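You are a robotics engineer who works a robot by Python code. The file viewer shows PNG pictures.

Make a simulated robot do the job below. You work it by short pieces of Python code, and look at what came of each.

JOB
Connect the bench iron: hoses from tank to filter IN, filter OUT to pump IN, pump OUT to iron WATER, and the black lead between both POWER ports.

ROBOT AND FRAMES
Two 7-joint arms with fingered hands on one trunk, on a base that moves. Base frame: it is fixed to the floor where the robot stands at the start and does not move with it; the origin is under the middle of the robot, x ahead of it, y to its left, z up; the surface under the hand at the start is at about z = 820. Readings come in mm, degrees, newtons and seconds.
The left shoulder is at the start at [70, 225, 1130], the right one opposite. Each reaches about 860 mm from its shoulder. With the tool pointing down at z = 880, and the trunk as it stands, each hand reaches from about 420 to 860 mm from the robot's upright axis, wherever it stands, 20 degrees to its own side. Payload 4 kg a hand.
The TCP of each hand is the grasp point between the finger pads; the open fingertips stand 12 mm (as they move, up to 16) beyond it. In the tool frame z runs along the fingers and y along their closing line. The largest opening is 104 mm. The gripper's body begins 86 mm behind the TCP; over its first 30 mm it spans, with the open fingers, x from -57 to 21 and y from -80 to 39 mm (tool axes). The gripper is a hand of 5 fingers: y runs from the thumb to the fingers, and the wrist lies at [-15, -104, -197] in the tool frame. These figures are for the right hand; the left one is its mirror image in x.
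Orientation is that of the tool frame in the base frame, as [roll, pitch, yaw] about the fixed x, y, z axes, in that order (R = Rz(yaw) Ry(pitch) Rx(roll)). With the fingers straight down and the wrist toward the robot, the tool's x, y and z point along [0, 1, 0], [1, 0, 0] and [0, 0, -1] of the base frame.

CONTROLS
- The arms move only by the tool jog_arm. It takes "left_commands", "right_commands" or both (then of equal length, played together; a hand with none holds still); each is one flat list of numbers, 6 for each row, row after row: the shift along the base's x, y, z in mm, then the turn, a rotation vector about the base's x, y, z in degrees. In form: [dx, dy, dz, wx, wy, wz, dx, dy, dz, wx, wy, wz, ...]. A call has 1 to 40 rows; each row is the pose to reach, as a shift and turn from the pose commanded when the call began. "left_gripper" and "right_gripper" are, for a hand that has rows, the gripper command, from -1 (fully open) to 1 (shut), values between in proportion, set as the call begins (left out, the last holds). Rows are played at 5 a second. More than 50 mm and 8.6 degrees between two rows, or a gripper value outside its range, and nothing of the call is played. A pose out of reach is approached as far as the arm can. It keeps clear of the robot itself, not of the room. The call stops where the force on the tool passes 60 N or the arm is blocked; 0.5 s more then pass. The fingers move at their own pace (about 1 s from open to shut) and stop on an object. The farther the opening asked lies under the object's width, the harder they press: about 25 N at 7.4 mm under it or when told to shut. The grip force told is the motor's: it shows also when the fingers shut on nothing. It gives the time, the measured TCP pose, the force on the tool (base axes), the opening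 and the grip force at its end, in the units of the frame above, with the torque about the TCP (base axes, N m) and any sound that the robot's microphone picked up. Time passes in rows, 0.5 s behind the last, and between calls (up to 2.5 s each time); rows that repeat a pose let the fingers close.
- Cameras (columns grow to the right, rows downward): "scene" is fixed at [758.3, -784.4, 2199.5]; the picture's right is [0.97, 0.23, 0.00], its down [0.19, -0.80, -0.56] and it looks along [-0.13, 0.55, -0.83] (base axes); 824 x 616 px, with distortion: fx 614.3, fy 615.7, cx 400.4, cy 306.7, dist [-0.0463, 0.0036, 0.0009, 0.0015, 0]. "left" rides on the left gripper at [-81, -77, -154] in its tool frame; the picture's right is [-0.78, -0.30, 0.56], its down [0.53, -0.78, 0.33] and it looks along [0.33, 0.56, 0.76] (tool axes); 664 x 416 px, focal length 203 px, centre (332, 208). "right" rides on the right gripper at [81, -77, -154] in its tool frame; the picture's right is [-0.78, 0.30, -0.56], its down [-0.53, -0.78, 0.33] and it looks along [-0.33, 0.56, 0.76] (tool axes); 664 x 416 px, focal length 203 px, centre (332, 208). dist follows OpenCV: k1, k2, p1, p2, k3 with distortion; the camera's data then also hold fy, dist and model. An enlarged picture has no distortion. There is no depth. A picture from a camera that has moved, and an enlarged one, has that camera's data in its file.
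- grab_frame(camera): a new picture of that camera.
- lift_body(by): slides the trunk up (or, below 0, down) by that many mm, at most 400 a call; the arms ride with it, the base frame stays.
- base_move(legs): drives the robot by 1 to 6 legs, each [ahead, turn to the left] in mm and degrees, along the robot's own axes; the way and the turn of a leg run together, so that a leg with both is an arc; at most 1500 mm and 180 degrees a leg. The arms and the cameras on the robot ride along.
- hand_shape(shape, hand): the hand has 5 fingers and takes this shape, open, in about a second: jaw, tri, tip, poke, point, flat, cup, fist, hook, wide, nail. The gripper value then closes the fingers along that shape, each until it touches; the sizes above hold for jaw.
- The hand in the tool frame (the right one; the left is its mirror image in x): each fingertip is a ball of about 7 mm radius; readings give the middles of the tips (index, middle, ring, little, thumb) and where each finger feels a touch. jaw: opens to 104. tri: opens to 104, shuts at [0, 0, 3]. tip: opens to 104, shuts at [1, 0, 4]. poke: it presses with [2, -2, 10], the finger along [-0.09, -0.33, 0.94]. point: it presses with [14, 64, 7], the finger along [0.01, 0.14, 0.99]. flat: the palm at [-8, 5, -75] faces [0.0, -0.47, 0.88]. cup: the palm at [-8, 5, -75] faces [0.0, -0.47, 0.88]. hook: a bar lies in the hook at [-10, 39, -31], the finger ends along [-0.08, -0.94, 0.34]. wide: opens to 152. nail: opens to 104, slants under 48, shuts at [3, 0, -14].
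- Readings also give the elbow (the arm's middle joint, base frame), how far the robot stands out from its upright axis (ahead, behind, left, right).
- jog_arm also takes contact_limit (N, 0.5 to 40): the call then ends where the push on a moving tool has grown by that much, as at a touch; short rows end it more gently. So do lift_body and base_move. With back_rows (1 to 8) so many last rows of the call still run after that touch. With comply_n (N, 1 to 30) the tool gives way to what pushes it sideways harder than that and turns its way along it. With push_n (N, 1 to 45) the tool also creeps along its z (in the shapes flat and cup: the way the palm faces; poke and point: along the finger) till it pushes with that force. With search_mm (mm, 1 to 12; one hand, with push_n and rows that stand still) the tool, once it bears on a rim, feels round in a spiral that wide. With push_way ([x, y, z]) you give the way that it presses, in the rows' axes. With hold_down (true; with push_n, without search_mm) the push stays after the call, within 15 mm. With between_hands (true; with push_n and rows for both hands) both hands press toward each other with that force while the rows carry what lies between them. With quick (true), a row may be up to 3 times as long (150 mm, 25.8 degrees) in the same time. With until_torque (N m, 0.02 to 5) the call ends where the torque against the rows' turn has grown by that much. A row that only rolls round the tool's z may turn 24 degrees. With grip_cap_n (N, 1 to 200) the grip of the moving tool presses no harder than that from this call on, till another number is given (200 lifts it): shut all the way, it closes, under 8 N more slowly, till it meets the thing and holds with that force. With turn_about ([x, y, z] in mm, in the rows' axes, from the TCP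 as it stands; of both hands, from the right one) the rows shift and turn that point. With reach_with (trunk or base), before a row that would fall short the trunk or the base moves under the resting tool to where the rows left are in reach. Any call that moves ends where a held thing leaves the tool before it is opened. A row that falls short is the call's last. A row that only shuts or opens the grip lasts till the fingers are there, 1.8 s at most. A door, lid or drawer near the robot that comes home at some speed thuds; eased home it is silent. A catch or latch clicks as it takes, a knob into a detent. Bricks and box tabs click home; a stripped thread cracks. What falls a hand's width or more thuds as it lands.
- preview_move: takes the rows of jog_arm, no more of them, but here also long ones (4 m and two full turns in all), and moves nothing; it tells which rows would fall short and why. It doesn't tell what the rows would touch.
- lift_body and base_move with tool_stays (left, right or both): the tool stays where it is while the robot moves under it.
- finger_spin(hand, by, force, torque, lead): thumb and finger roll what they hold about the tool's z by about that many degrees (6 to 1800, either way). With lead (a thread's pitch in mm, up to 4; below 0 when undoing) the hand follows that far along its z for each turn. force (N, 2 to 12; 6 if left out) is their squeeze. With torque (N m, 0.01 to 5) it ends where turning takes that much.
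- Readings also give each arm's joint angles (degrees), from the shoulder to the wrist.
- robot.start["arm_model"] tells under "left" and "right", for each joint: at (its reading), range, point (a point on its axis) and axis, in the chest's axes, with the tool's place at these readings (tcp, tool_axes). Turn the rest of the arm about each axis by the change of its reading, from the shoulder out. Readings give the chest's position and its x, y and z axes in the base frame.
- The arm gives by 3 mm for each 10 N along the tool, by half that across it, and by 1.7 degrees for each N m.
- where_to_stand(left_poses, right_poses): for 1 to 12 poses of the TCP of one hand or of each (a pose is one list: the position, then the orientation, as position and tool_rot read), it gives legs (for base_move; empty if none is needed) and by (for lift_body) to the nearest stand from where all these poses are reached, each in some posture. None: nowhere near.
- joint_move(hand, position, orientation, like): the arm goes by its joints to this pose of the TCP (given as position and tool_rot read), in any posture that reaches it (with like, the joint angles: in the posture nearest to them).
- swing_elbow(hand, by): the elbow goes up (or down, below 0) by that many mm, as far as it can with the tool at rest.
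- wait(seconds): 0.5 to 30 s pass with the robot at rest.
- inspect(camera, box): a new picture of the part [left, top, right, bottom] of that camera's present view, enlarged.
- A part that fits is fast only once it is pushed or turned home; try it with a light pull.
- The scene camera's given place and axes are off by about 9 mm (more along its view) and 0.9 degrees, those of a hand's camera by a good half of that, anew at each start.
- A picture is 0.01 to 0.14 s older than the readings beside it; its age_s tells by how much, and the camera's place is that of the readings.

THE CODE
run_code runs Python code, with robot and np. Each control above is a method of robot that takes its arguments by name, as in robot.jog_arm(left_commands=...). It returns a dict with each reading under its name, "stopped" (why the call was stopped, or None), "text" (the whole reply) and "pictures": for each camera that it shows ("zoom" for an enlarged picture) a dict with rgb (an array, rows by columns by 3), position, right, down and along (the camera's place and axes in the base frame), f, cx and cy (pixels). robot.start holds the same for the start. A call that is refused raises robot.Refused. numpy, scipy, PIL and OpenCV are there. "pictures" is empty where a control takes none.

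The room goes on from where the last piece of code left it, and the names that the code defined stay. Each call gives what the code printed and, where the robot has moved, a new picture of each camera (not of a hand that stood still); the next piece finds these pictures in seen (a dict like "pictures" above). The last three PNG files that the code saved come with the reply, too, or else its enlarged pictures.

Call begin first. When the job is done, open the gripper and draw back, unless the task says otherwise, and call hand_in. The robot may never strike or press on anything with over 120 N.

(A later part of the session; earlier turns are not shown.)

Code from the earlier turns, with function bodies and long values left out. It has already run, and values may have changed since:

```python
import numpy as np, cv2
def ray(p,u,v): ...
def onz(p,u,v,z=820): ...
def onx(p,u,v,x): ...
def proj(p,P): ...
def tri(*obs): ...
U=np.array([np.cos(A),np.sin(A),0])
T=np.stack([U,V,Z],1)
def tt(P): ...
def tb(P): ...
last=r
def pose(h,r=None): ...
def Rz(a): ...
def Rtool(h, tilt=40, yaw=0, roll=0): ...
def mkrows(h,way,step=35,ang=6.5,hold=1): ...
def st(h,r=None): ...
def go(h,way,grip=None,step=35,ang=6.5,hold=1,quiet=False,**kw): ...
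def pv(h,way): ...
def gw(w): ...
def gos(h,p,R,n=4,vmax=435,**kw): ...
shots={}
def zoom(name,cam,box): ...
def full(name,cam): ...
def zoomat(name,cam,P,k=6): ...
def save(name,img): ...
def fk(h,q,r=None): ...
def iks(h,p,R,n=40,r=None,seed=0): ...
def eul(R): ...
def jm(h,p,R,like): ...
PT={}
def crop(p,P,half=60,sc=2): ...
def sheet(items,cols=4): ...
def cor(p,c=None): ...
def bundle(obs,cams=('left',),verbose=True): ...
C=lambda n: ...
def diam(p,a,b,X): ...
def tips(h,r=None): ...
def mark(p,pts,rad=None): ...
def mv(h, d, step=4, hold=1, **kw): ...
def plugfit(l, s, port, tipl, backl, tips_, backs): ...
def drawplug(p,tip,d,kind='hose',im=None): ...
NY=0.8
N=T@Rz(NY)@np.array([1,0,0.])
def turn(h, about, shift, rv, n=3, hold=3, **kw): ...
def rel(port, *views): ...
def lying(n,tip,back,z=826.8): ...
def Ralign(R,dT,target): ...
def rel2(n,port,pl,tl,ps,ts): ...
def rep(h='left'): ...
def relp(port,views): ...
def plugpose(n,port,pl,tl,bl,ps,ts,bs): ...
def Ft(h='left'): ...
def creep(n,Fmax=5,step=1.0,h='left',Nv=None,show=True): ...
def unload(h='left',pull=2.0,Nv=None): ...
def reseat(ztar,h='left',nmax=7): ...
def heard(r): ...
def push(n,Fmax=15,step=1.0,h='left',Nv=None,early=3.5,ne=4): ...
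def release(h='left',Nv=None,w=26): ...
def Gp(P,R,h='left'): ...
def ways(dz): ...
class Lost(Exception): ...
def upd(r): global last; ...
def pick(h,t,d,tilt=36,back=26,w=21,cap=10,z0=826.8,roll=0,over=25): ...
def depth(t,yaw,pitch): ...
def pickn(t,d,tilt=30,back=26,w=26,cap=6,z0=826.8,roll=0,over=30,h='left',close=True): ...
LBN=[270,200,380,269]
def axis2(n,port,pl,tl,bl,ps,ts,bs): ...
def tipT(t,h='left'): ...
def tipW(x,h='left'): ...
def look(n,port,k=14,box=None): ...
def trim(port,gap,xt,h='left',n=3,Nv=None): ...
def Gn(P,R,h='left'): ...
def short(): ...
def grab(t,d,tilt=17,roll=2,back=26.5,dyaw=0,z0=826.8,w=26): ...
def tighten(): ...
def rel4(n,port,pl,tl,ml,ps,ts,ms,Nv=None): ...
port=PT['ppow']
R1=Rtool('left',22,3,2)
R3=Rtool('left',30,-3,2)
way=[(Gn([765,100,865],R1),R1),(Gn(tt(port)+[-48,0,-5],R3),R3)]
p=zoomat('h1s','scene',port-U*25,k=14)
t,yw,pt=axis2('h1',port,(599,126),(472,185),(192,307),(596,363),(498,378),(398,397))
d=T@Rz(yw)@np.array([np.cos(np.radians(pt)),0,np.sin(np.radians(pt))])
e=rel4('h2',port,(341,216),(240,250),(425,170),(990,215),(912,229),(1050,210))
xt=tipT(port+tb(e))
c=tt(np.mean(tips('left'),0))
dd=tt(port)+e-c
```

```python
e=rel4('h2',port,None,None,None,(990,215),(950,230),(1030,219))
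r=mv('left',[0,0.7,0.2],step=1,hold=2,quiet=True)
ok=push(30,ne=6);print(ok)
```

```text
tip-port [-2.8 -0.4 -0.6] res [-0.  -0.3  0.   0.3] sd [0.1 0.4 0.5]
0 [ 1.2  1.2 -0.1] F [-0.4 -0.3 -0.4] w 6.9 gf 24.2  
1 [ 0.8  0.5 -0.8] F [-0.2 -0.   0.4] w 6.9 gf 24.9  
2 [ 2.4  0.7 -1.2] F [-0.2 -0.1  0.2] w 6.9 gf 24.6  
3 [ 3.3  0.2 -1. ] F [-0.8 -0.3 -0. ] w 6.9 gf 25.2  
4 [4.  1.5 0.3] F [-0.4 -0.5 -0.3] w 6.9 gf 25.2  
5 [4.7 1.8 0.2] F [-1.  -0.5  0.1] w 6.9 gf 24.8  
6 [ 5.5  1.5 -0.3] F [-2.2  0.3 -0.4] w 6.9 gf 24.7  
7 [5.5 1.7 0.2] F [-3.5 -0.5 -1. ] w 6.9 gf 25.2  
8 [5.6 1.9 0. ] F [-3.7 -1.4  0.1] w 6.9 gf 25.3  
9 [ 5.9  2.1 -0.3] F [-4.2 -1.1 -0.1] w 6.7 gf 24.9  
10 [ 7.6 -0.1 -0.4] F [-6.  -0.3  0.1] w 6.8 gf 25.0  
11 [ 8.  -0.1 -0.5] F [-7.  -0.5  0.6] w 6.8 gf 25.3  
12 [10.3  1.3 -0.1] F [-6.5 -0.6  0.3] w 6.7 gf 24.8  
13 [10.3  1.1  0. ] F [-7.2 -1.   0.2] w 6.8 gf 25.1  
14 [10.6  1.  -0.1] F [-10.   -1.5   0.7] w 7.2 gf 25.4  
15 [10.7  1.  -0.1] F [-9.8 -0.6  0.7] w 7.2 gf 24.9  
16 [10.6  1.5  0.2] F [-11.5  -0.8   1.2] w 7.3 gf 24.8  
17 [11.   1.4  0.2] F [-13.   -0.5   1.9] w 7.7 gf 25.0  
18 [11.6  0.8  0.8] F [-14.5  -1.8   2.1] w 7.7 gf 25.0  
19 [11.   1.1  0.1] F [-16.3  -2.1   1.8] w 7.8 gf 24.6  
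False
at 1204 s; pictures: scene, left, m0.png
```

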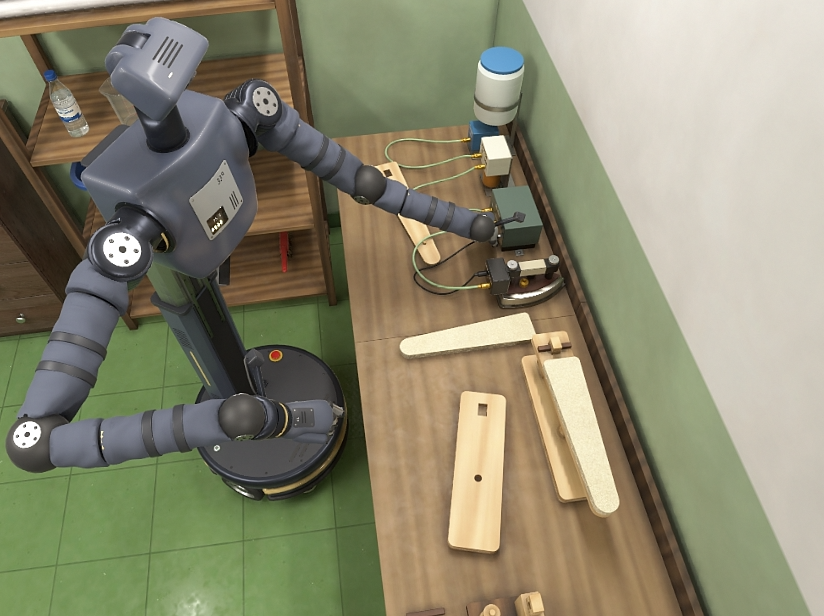

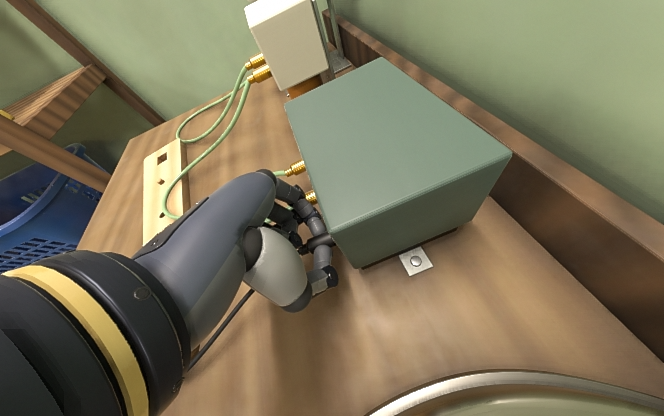

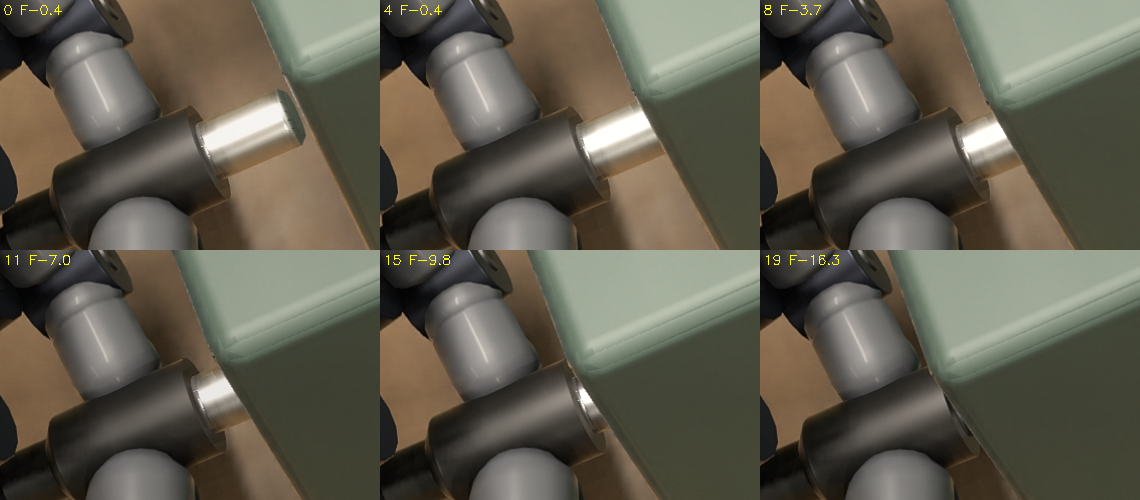

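```python
print(last['text'].split('right_position')[0])
p=zoomat('h2s','scene',port-U*15,k=16);save('m',p['rgb'])
p=zoom('tmp','left',[280,180,370,260]);save('m2',p['rgb'])
print(tt(last['left_ft_torque']))
```

```text
clock: 1204.1
left_position: [732.6, 410.5, 850.8]
left_tool_rot: [178.0, 19.1, -159.9]
left_contact_force: [-14.4, -7.9, 1.7]
left_mean force: [-14.43, -7.85, 1.75]
left_ft_torque: [0.11, -0.19, -0.05]
left_gripper_width: 7.8
left_finger_force: 24.6
left_shape: nail
left_fingertips: [[-3.8, 9.1, -13.5], [9.0, -2.1, -59.0], [24.8, -4.3, -65.9], [36.7, -5.0, -71.2], [-2.2, -13.6, -15.3]]
left_touch: [[-1.6, 5.0, -12.1], -, -, -, [-1.5, -8.8, -13.7]]
left_joint angles: [38.3, 18.2, -4.1, 33.2, -26.9, -74.0, 126.7]
left_elbow: [411.8, 257.4, 1139.0]

[ 0.  -0.2 -0.1]
at 1204 s; pictures: m.png, m2.png
```

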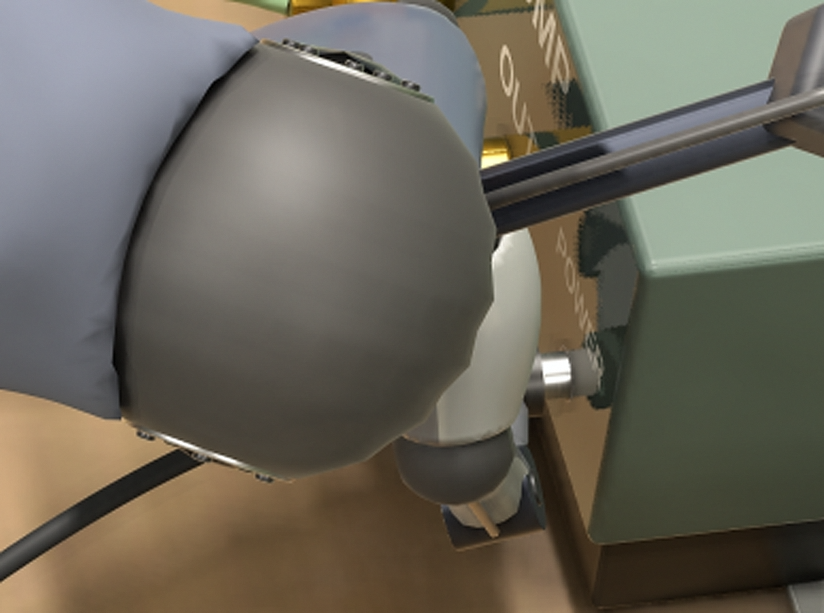

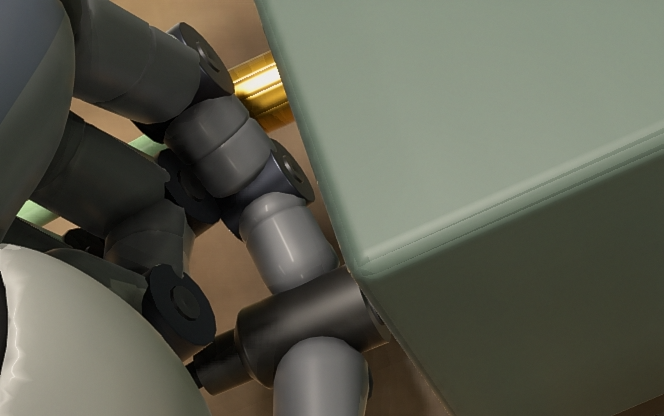

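```python
for i in range(3):
    F=Ft();Fl=F-(F@tt(N))*tt(N)
    if np.linalg.norm(Fl)<1.2: break
    r=mv('left',np.clip(Fl*0.25,-.6,.6),step=0.5,hold=3,quiet=True);print(Ft(),heard(r))
ok=push(9,Fmax=21,step=0.8,ne=0);print(ok)
p=zoomat('h2s','scene',port-U*15,k=16);save('m',p['rgb'])
```

```text
[-15.2  -1.1   0.8] []
0 [ 0.5 -0.1  0.1] F [-15.3  -1.    0.9] w 7.7 gf 24.8  
1 [ 1.4 -1.7 -0.5] F [-15.6  -0.7   2.3] w 7.8 gf 25.3  
2 [ 4.7 -1.2  0. ] F [-12.2  -0.5   1.1] w 7.7 gf 24.7  ['heard: snap']
3 [ 4.7 -1.2  0.2] F [-12.4  -0.8   0.4] w 7.7 gf 25.4  
True
at 1209 s; pictures: scene, left, m0.png, m.png
```

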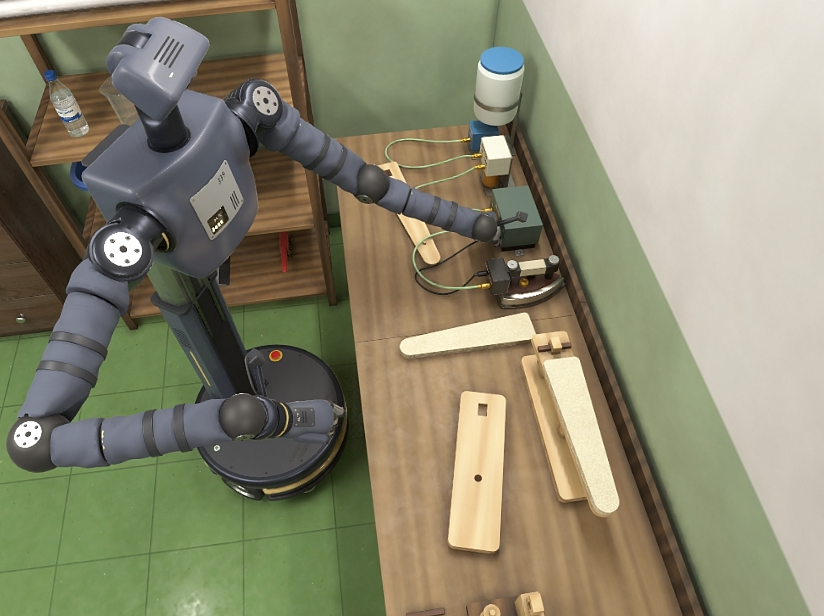

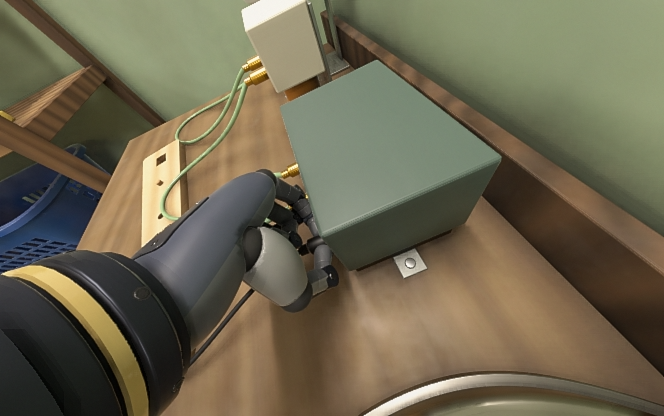

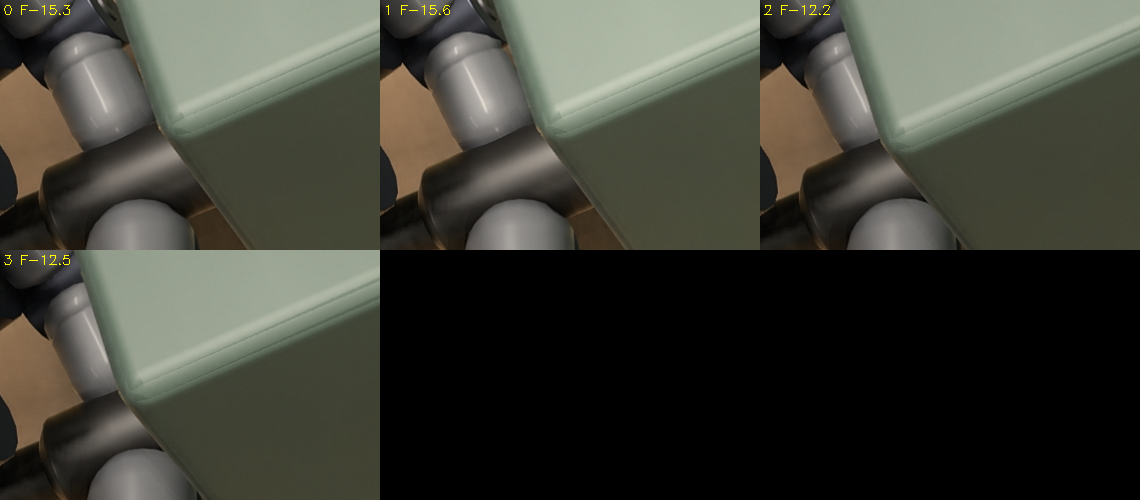

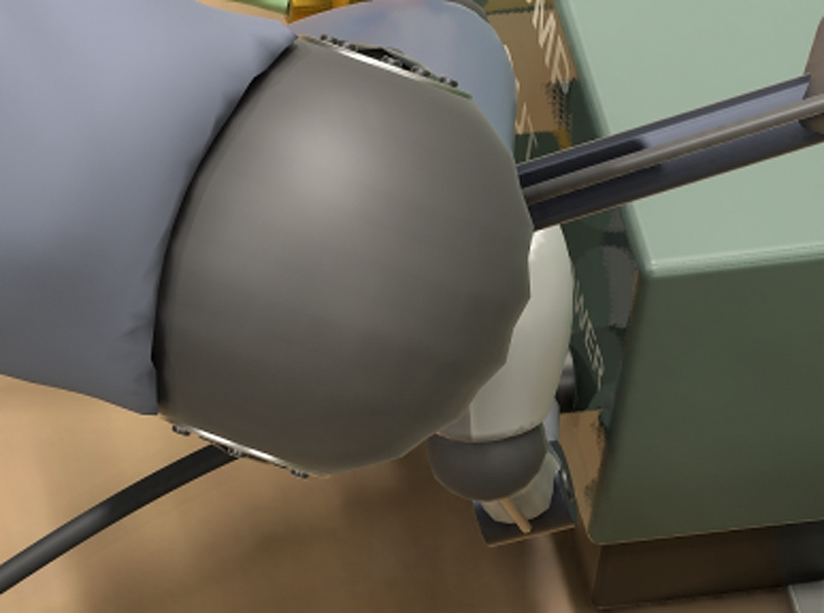

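```python
release(w=22)
R=Rtool('left',20,-45)
r=go('left',[(tb([760,110,940]),None),(tb([600,130,1060]),R)],step=20);short()
p=zoomat('e1','scene',tb([825,430,900]),k=7);save('m',p['rgb'])
p=zoomat('e2','scene',tb([825,167,865]),k=11);save('m2',p['rgb'])
p=zoomat('e3','scene',tb([760,-55,899]),k=14);save('m0',p['rgb'])
```

```text
[-0.6 -0.1  0. ] [-6.  -0.2  0.6] 
[-3.4 -0.1  0. ] [-2.6 -0.2 -1.4] 
[-3.8 -0.2  0.2] [ 0.4  0.1 -0.1] 
[-3.9 -0.2  0.1] [ 1.1  0.1 -0.3] 
[-1.9 -0.1  0.1] [ 4.2 -0.6 -1. ] 
left tcp_t [816.8 117.7 893.1] elb_t [ 448.1  118.5 1110. ] F_t [-0.9 -0.3  0.1] w 22.5 gf 0.1 q [29.9, 19.2, -1.6, 55.1, -25.3, -86.3, 120.4] stop None t 1217.8
left tcp_t [ 599.3  128.7 1058.6] elb_t [ 269.6  317.1 1113.8] F_t [ 0.3 -0.4 -0.6] w 22.5 gf 0.1 q [-21.9, 33.7, 16.9, 139.7, 3.9, -97.6, 88.7] stop None t 1221.4
at 1221 s; pictures: scene, left, m.png, m2.png, m0.png
```

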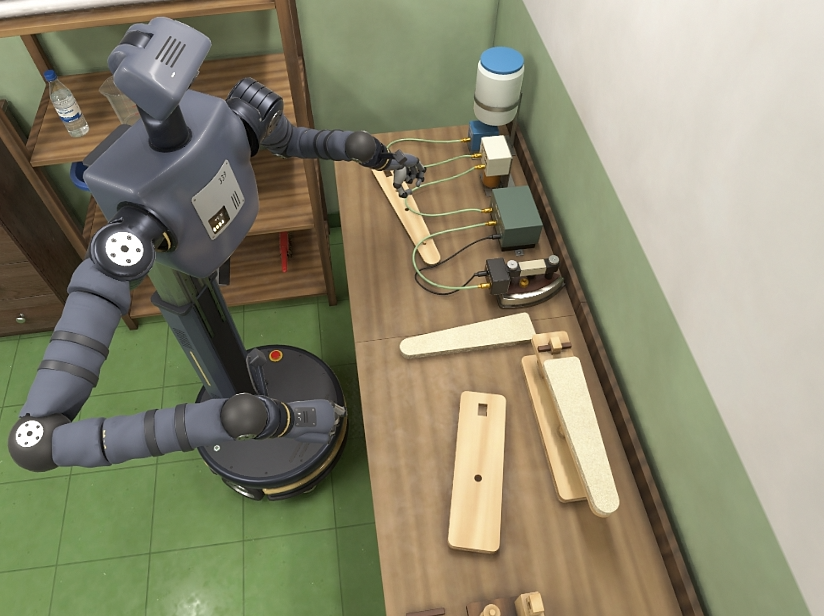

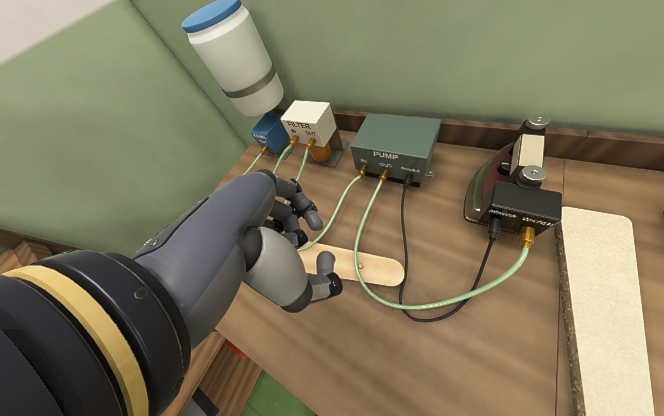

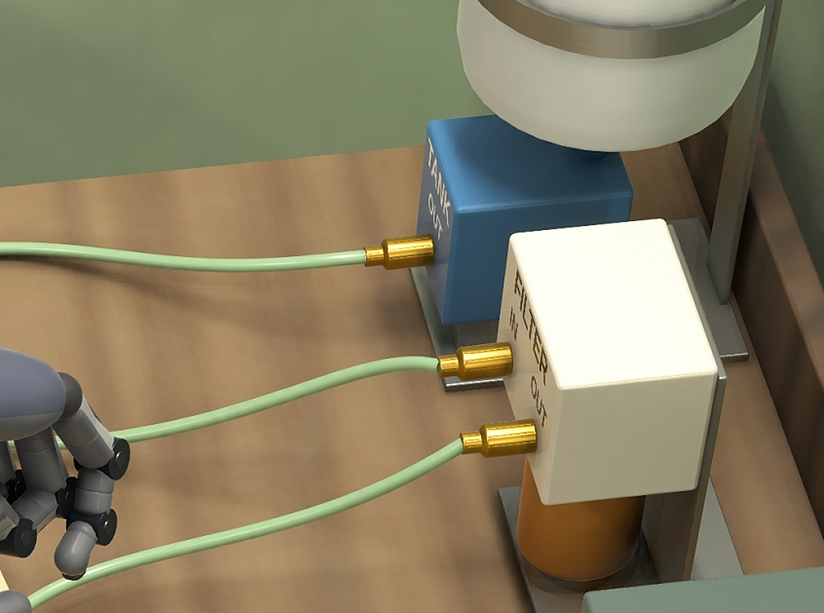

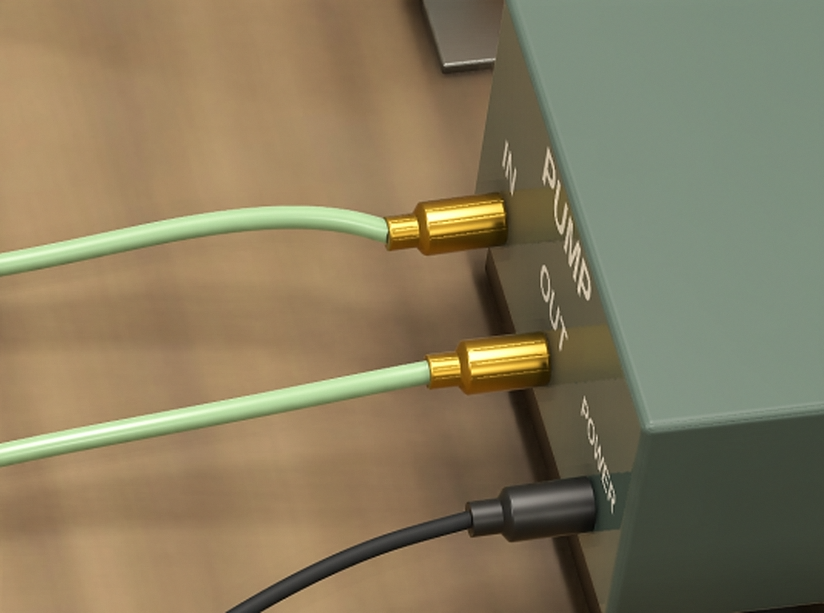

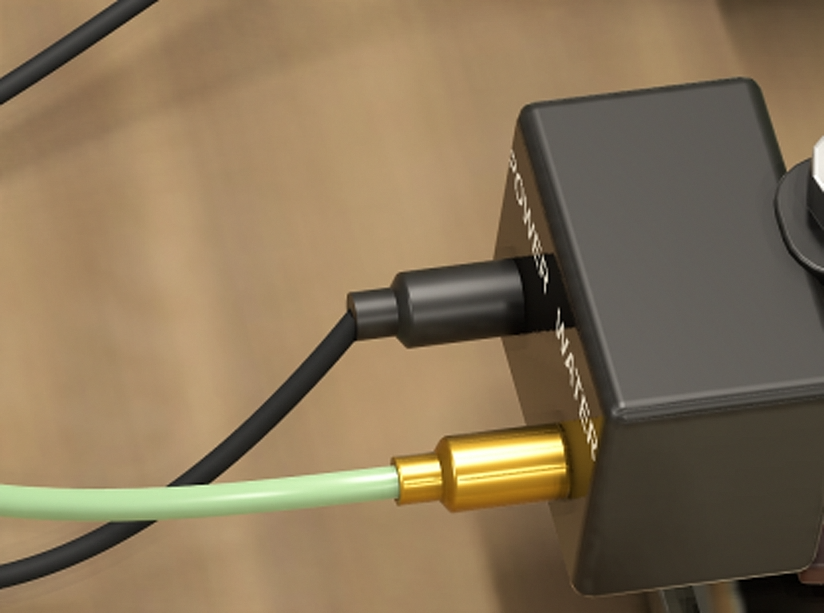

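```python
R=Rtool('left',10,-80)
way=[(tb([520,60,1060]),R)]
pv('left',way)
r=go('left',way,step=20,grip=-1,hold=5);short()
r=mv('right',[0,0,0],grip=-1,hold=6)
r=upd(robot.wait(seconds=5));print(heard(r),r['left_gripper_width'],r['right_gripper_width'])
p=full('fin','scene');a=robot.start['pictures']['scene']['rgb'];b=p['rgb']
save('m',np.hstack([a[:,300:700],b[:,300:700]]))
g=lambda x:cv2.GaussianBlur(cv2.cvtColor(x,cv2.COLOR_RGB2GRAY),(0,0),0.8)
save('m2',cv2.resize(np.dstack([g(a),g(b),g(b)]),None,fx=1.6,fy=1.6,interpolation=cv2.INTER_CUBIC))
p=zoomat('e1','scene',tb([700,220,850]),k=2.6);save('m0',p['rgb'])
```

```text
left hand would fall short: row 3, 4, 5, 6 (row 3: joint 4 at its end (1 is at the shoulder); short by 17.0 mm and 6.0 degrees; the last pose is in reach with the trunk moved by -300.0 mm; with reach_with the robot looks for a place from which the rows are in reach)
left fingertips at the last pose, as now bent (base frame): [[478.0, 254.0, 1075.0], [450.0, 257.0, 1106.0], [439.0, 270.0, 1111.0], [431.0, 279.0, 1116.0], [447.0, 234.0, 1076.0]]
left tcp_t [ 572.6  106.6 1058.9] elb_t [ 266.4  332.7 1124.4] F_t [-0.1  1.1 -0.6] w 95.2 gf 0.1 q [-25.1, 36.2, 14.6, 143.8, 6.7, -95.5, 82.6] stop None t 1222.4
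['left hand out of reach, approached as far as the arm can: row 3 (row 3: joint 4 at its end (1 is at the shoulder); short by 17.0 mm and 6.0 degrees)']
right tcp_t [ 322.7 -502.4 1117.1] elb_t [ -85.2 -580.6 1324.4] F_t [-0.  -0.1 -0.1] w 98.7 gf 0.0 q [52.9, 76.8, -60.5, 115.6, -88.2, 50.5, -172.6] stop None t 1228.8
[] 95.6 98.7
at 1236 s; pictures: scene, right, left, m.png, m2.png, m0.png
```

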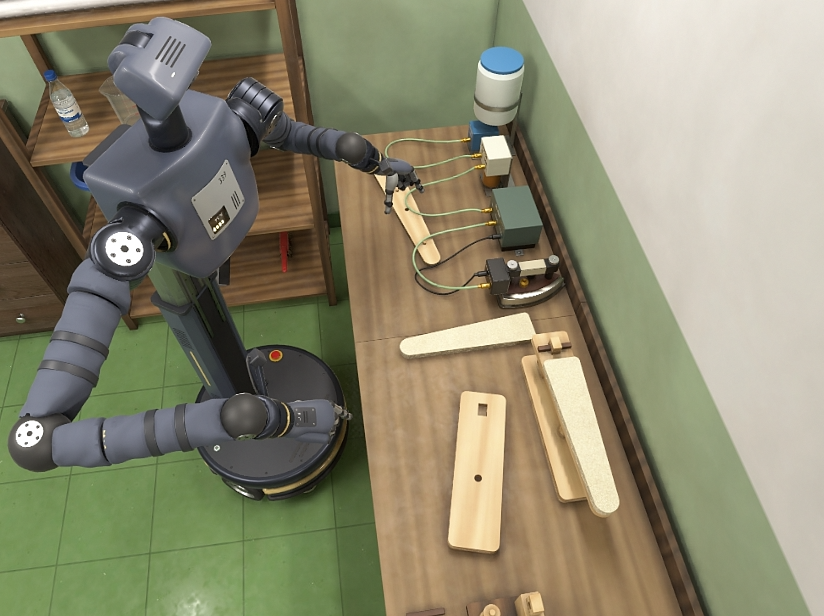

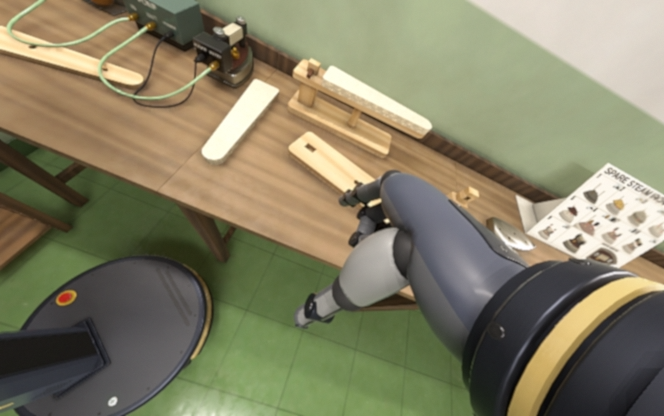

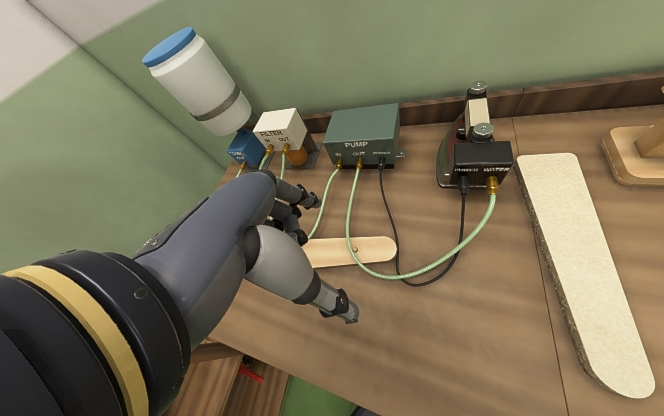

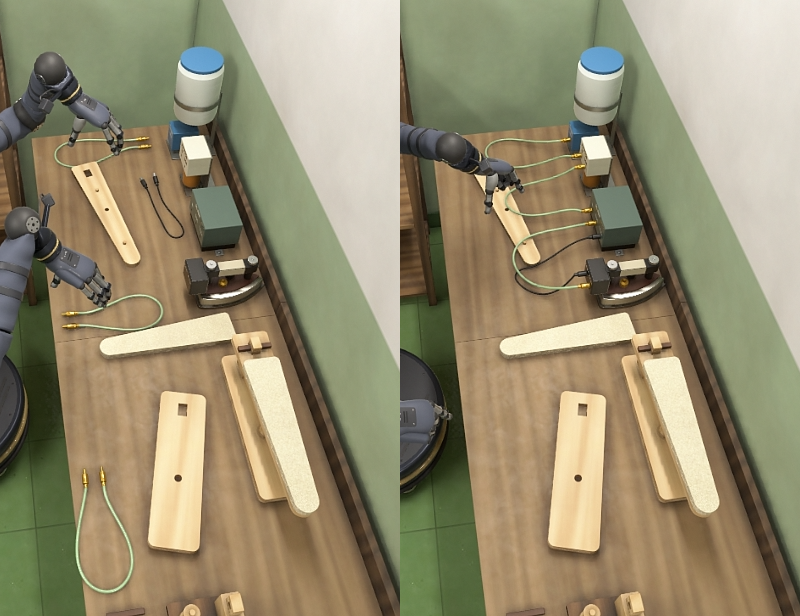

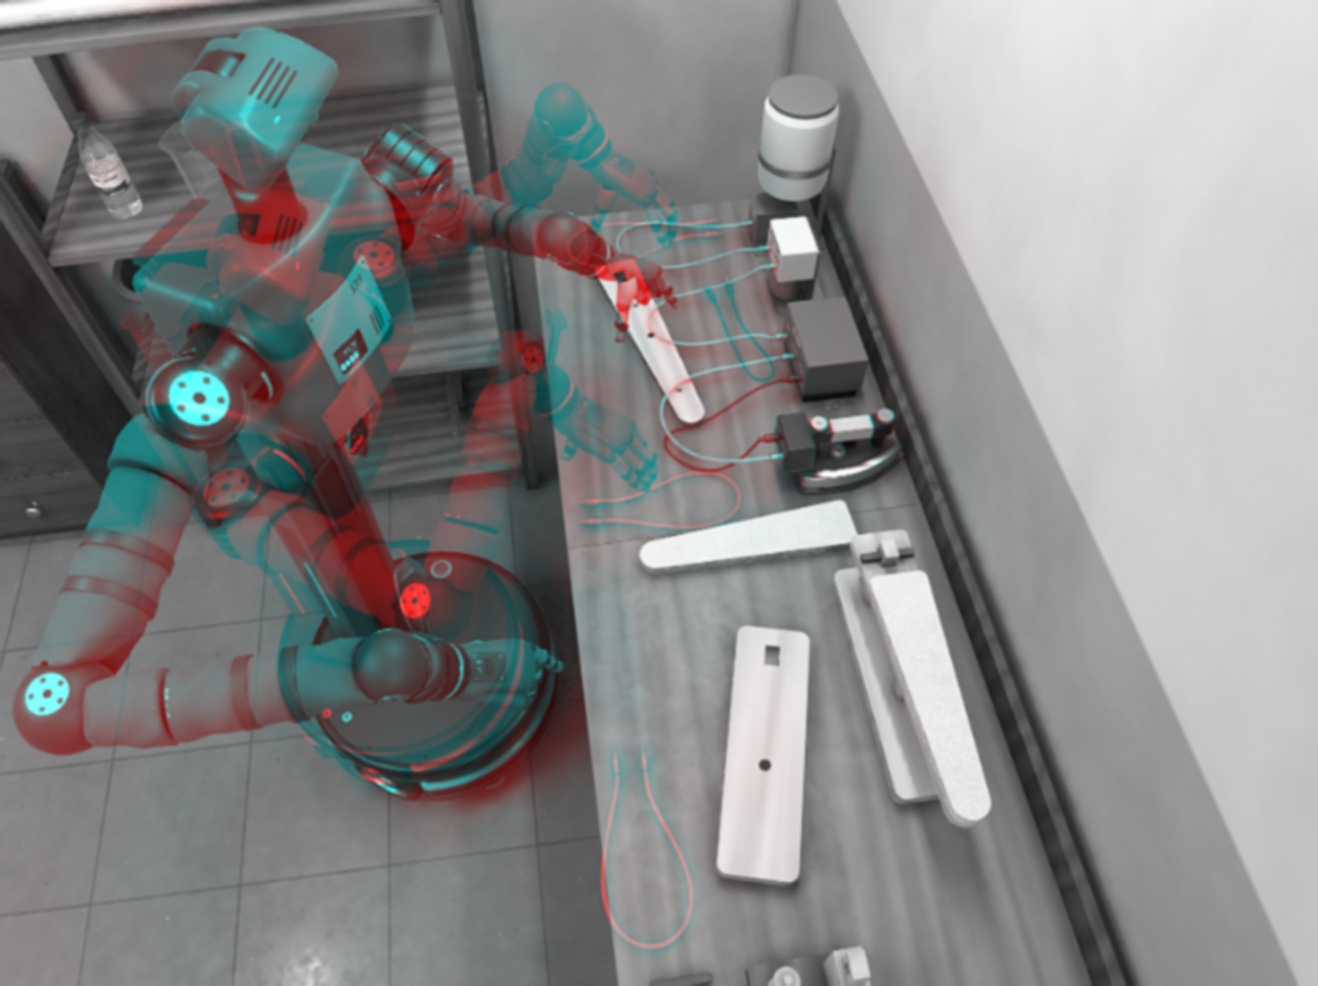

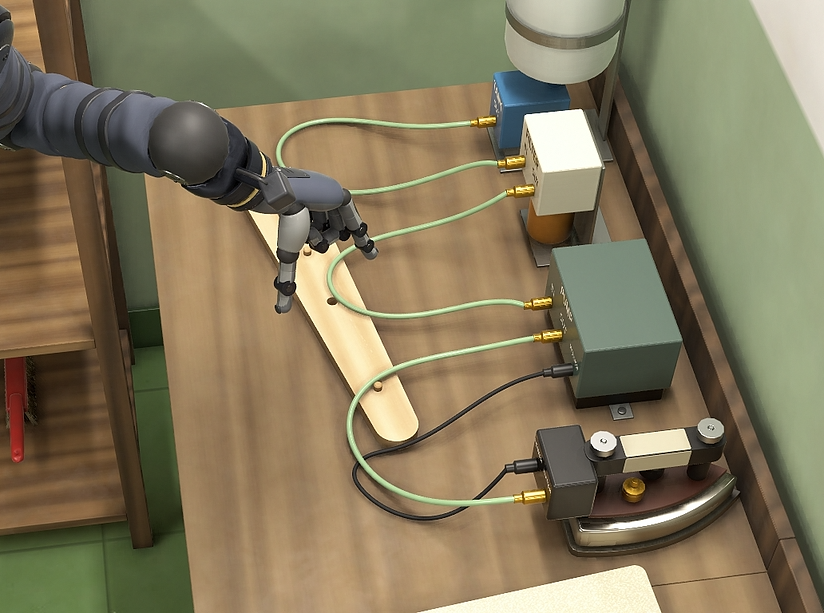

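Request:
hand_in()

```text
Handed in.
```

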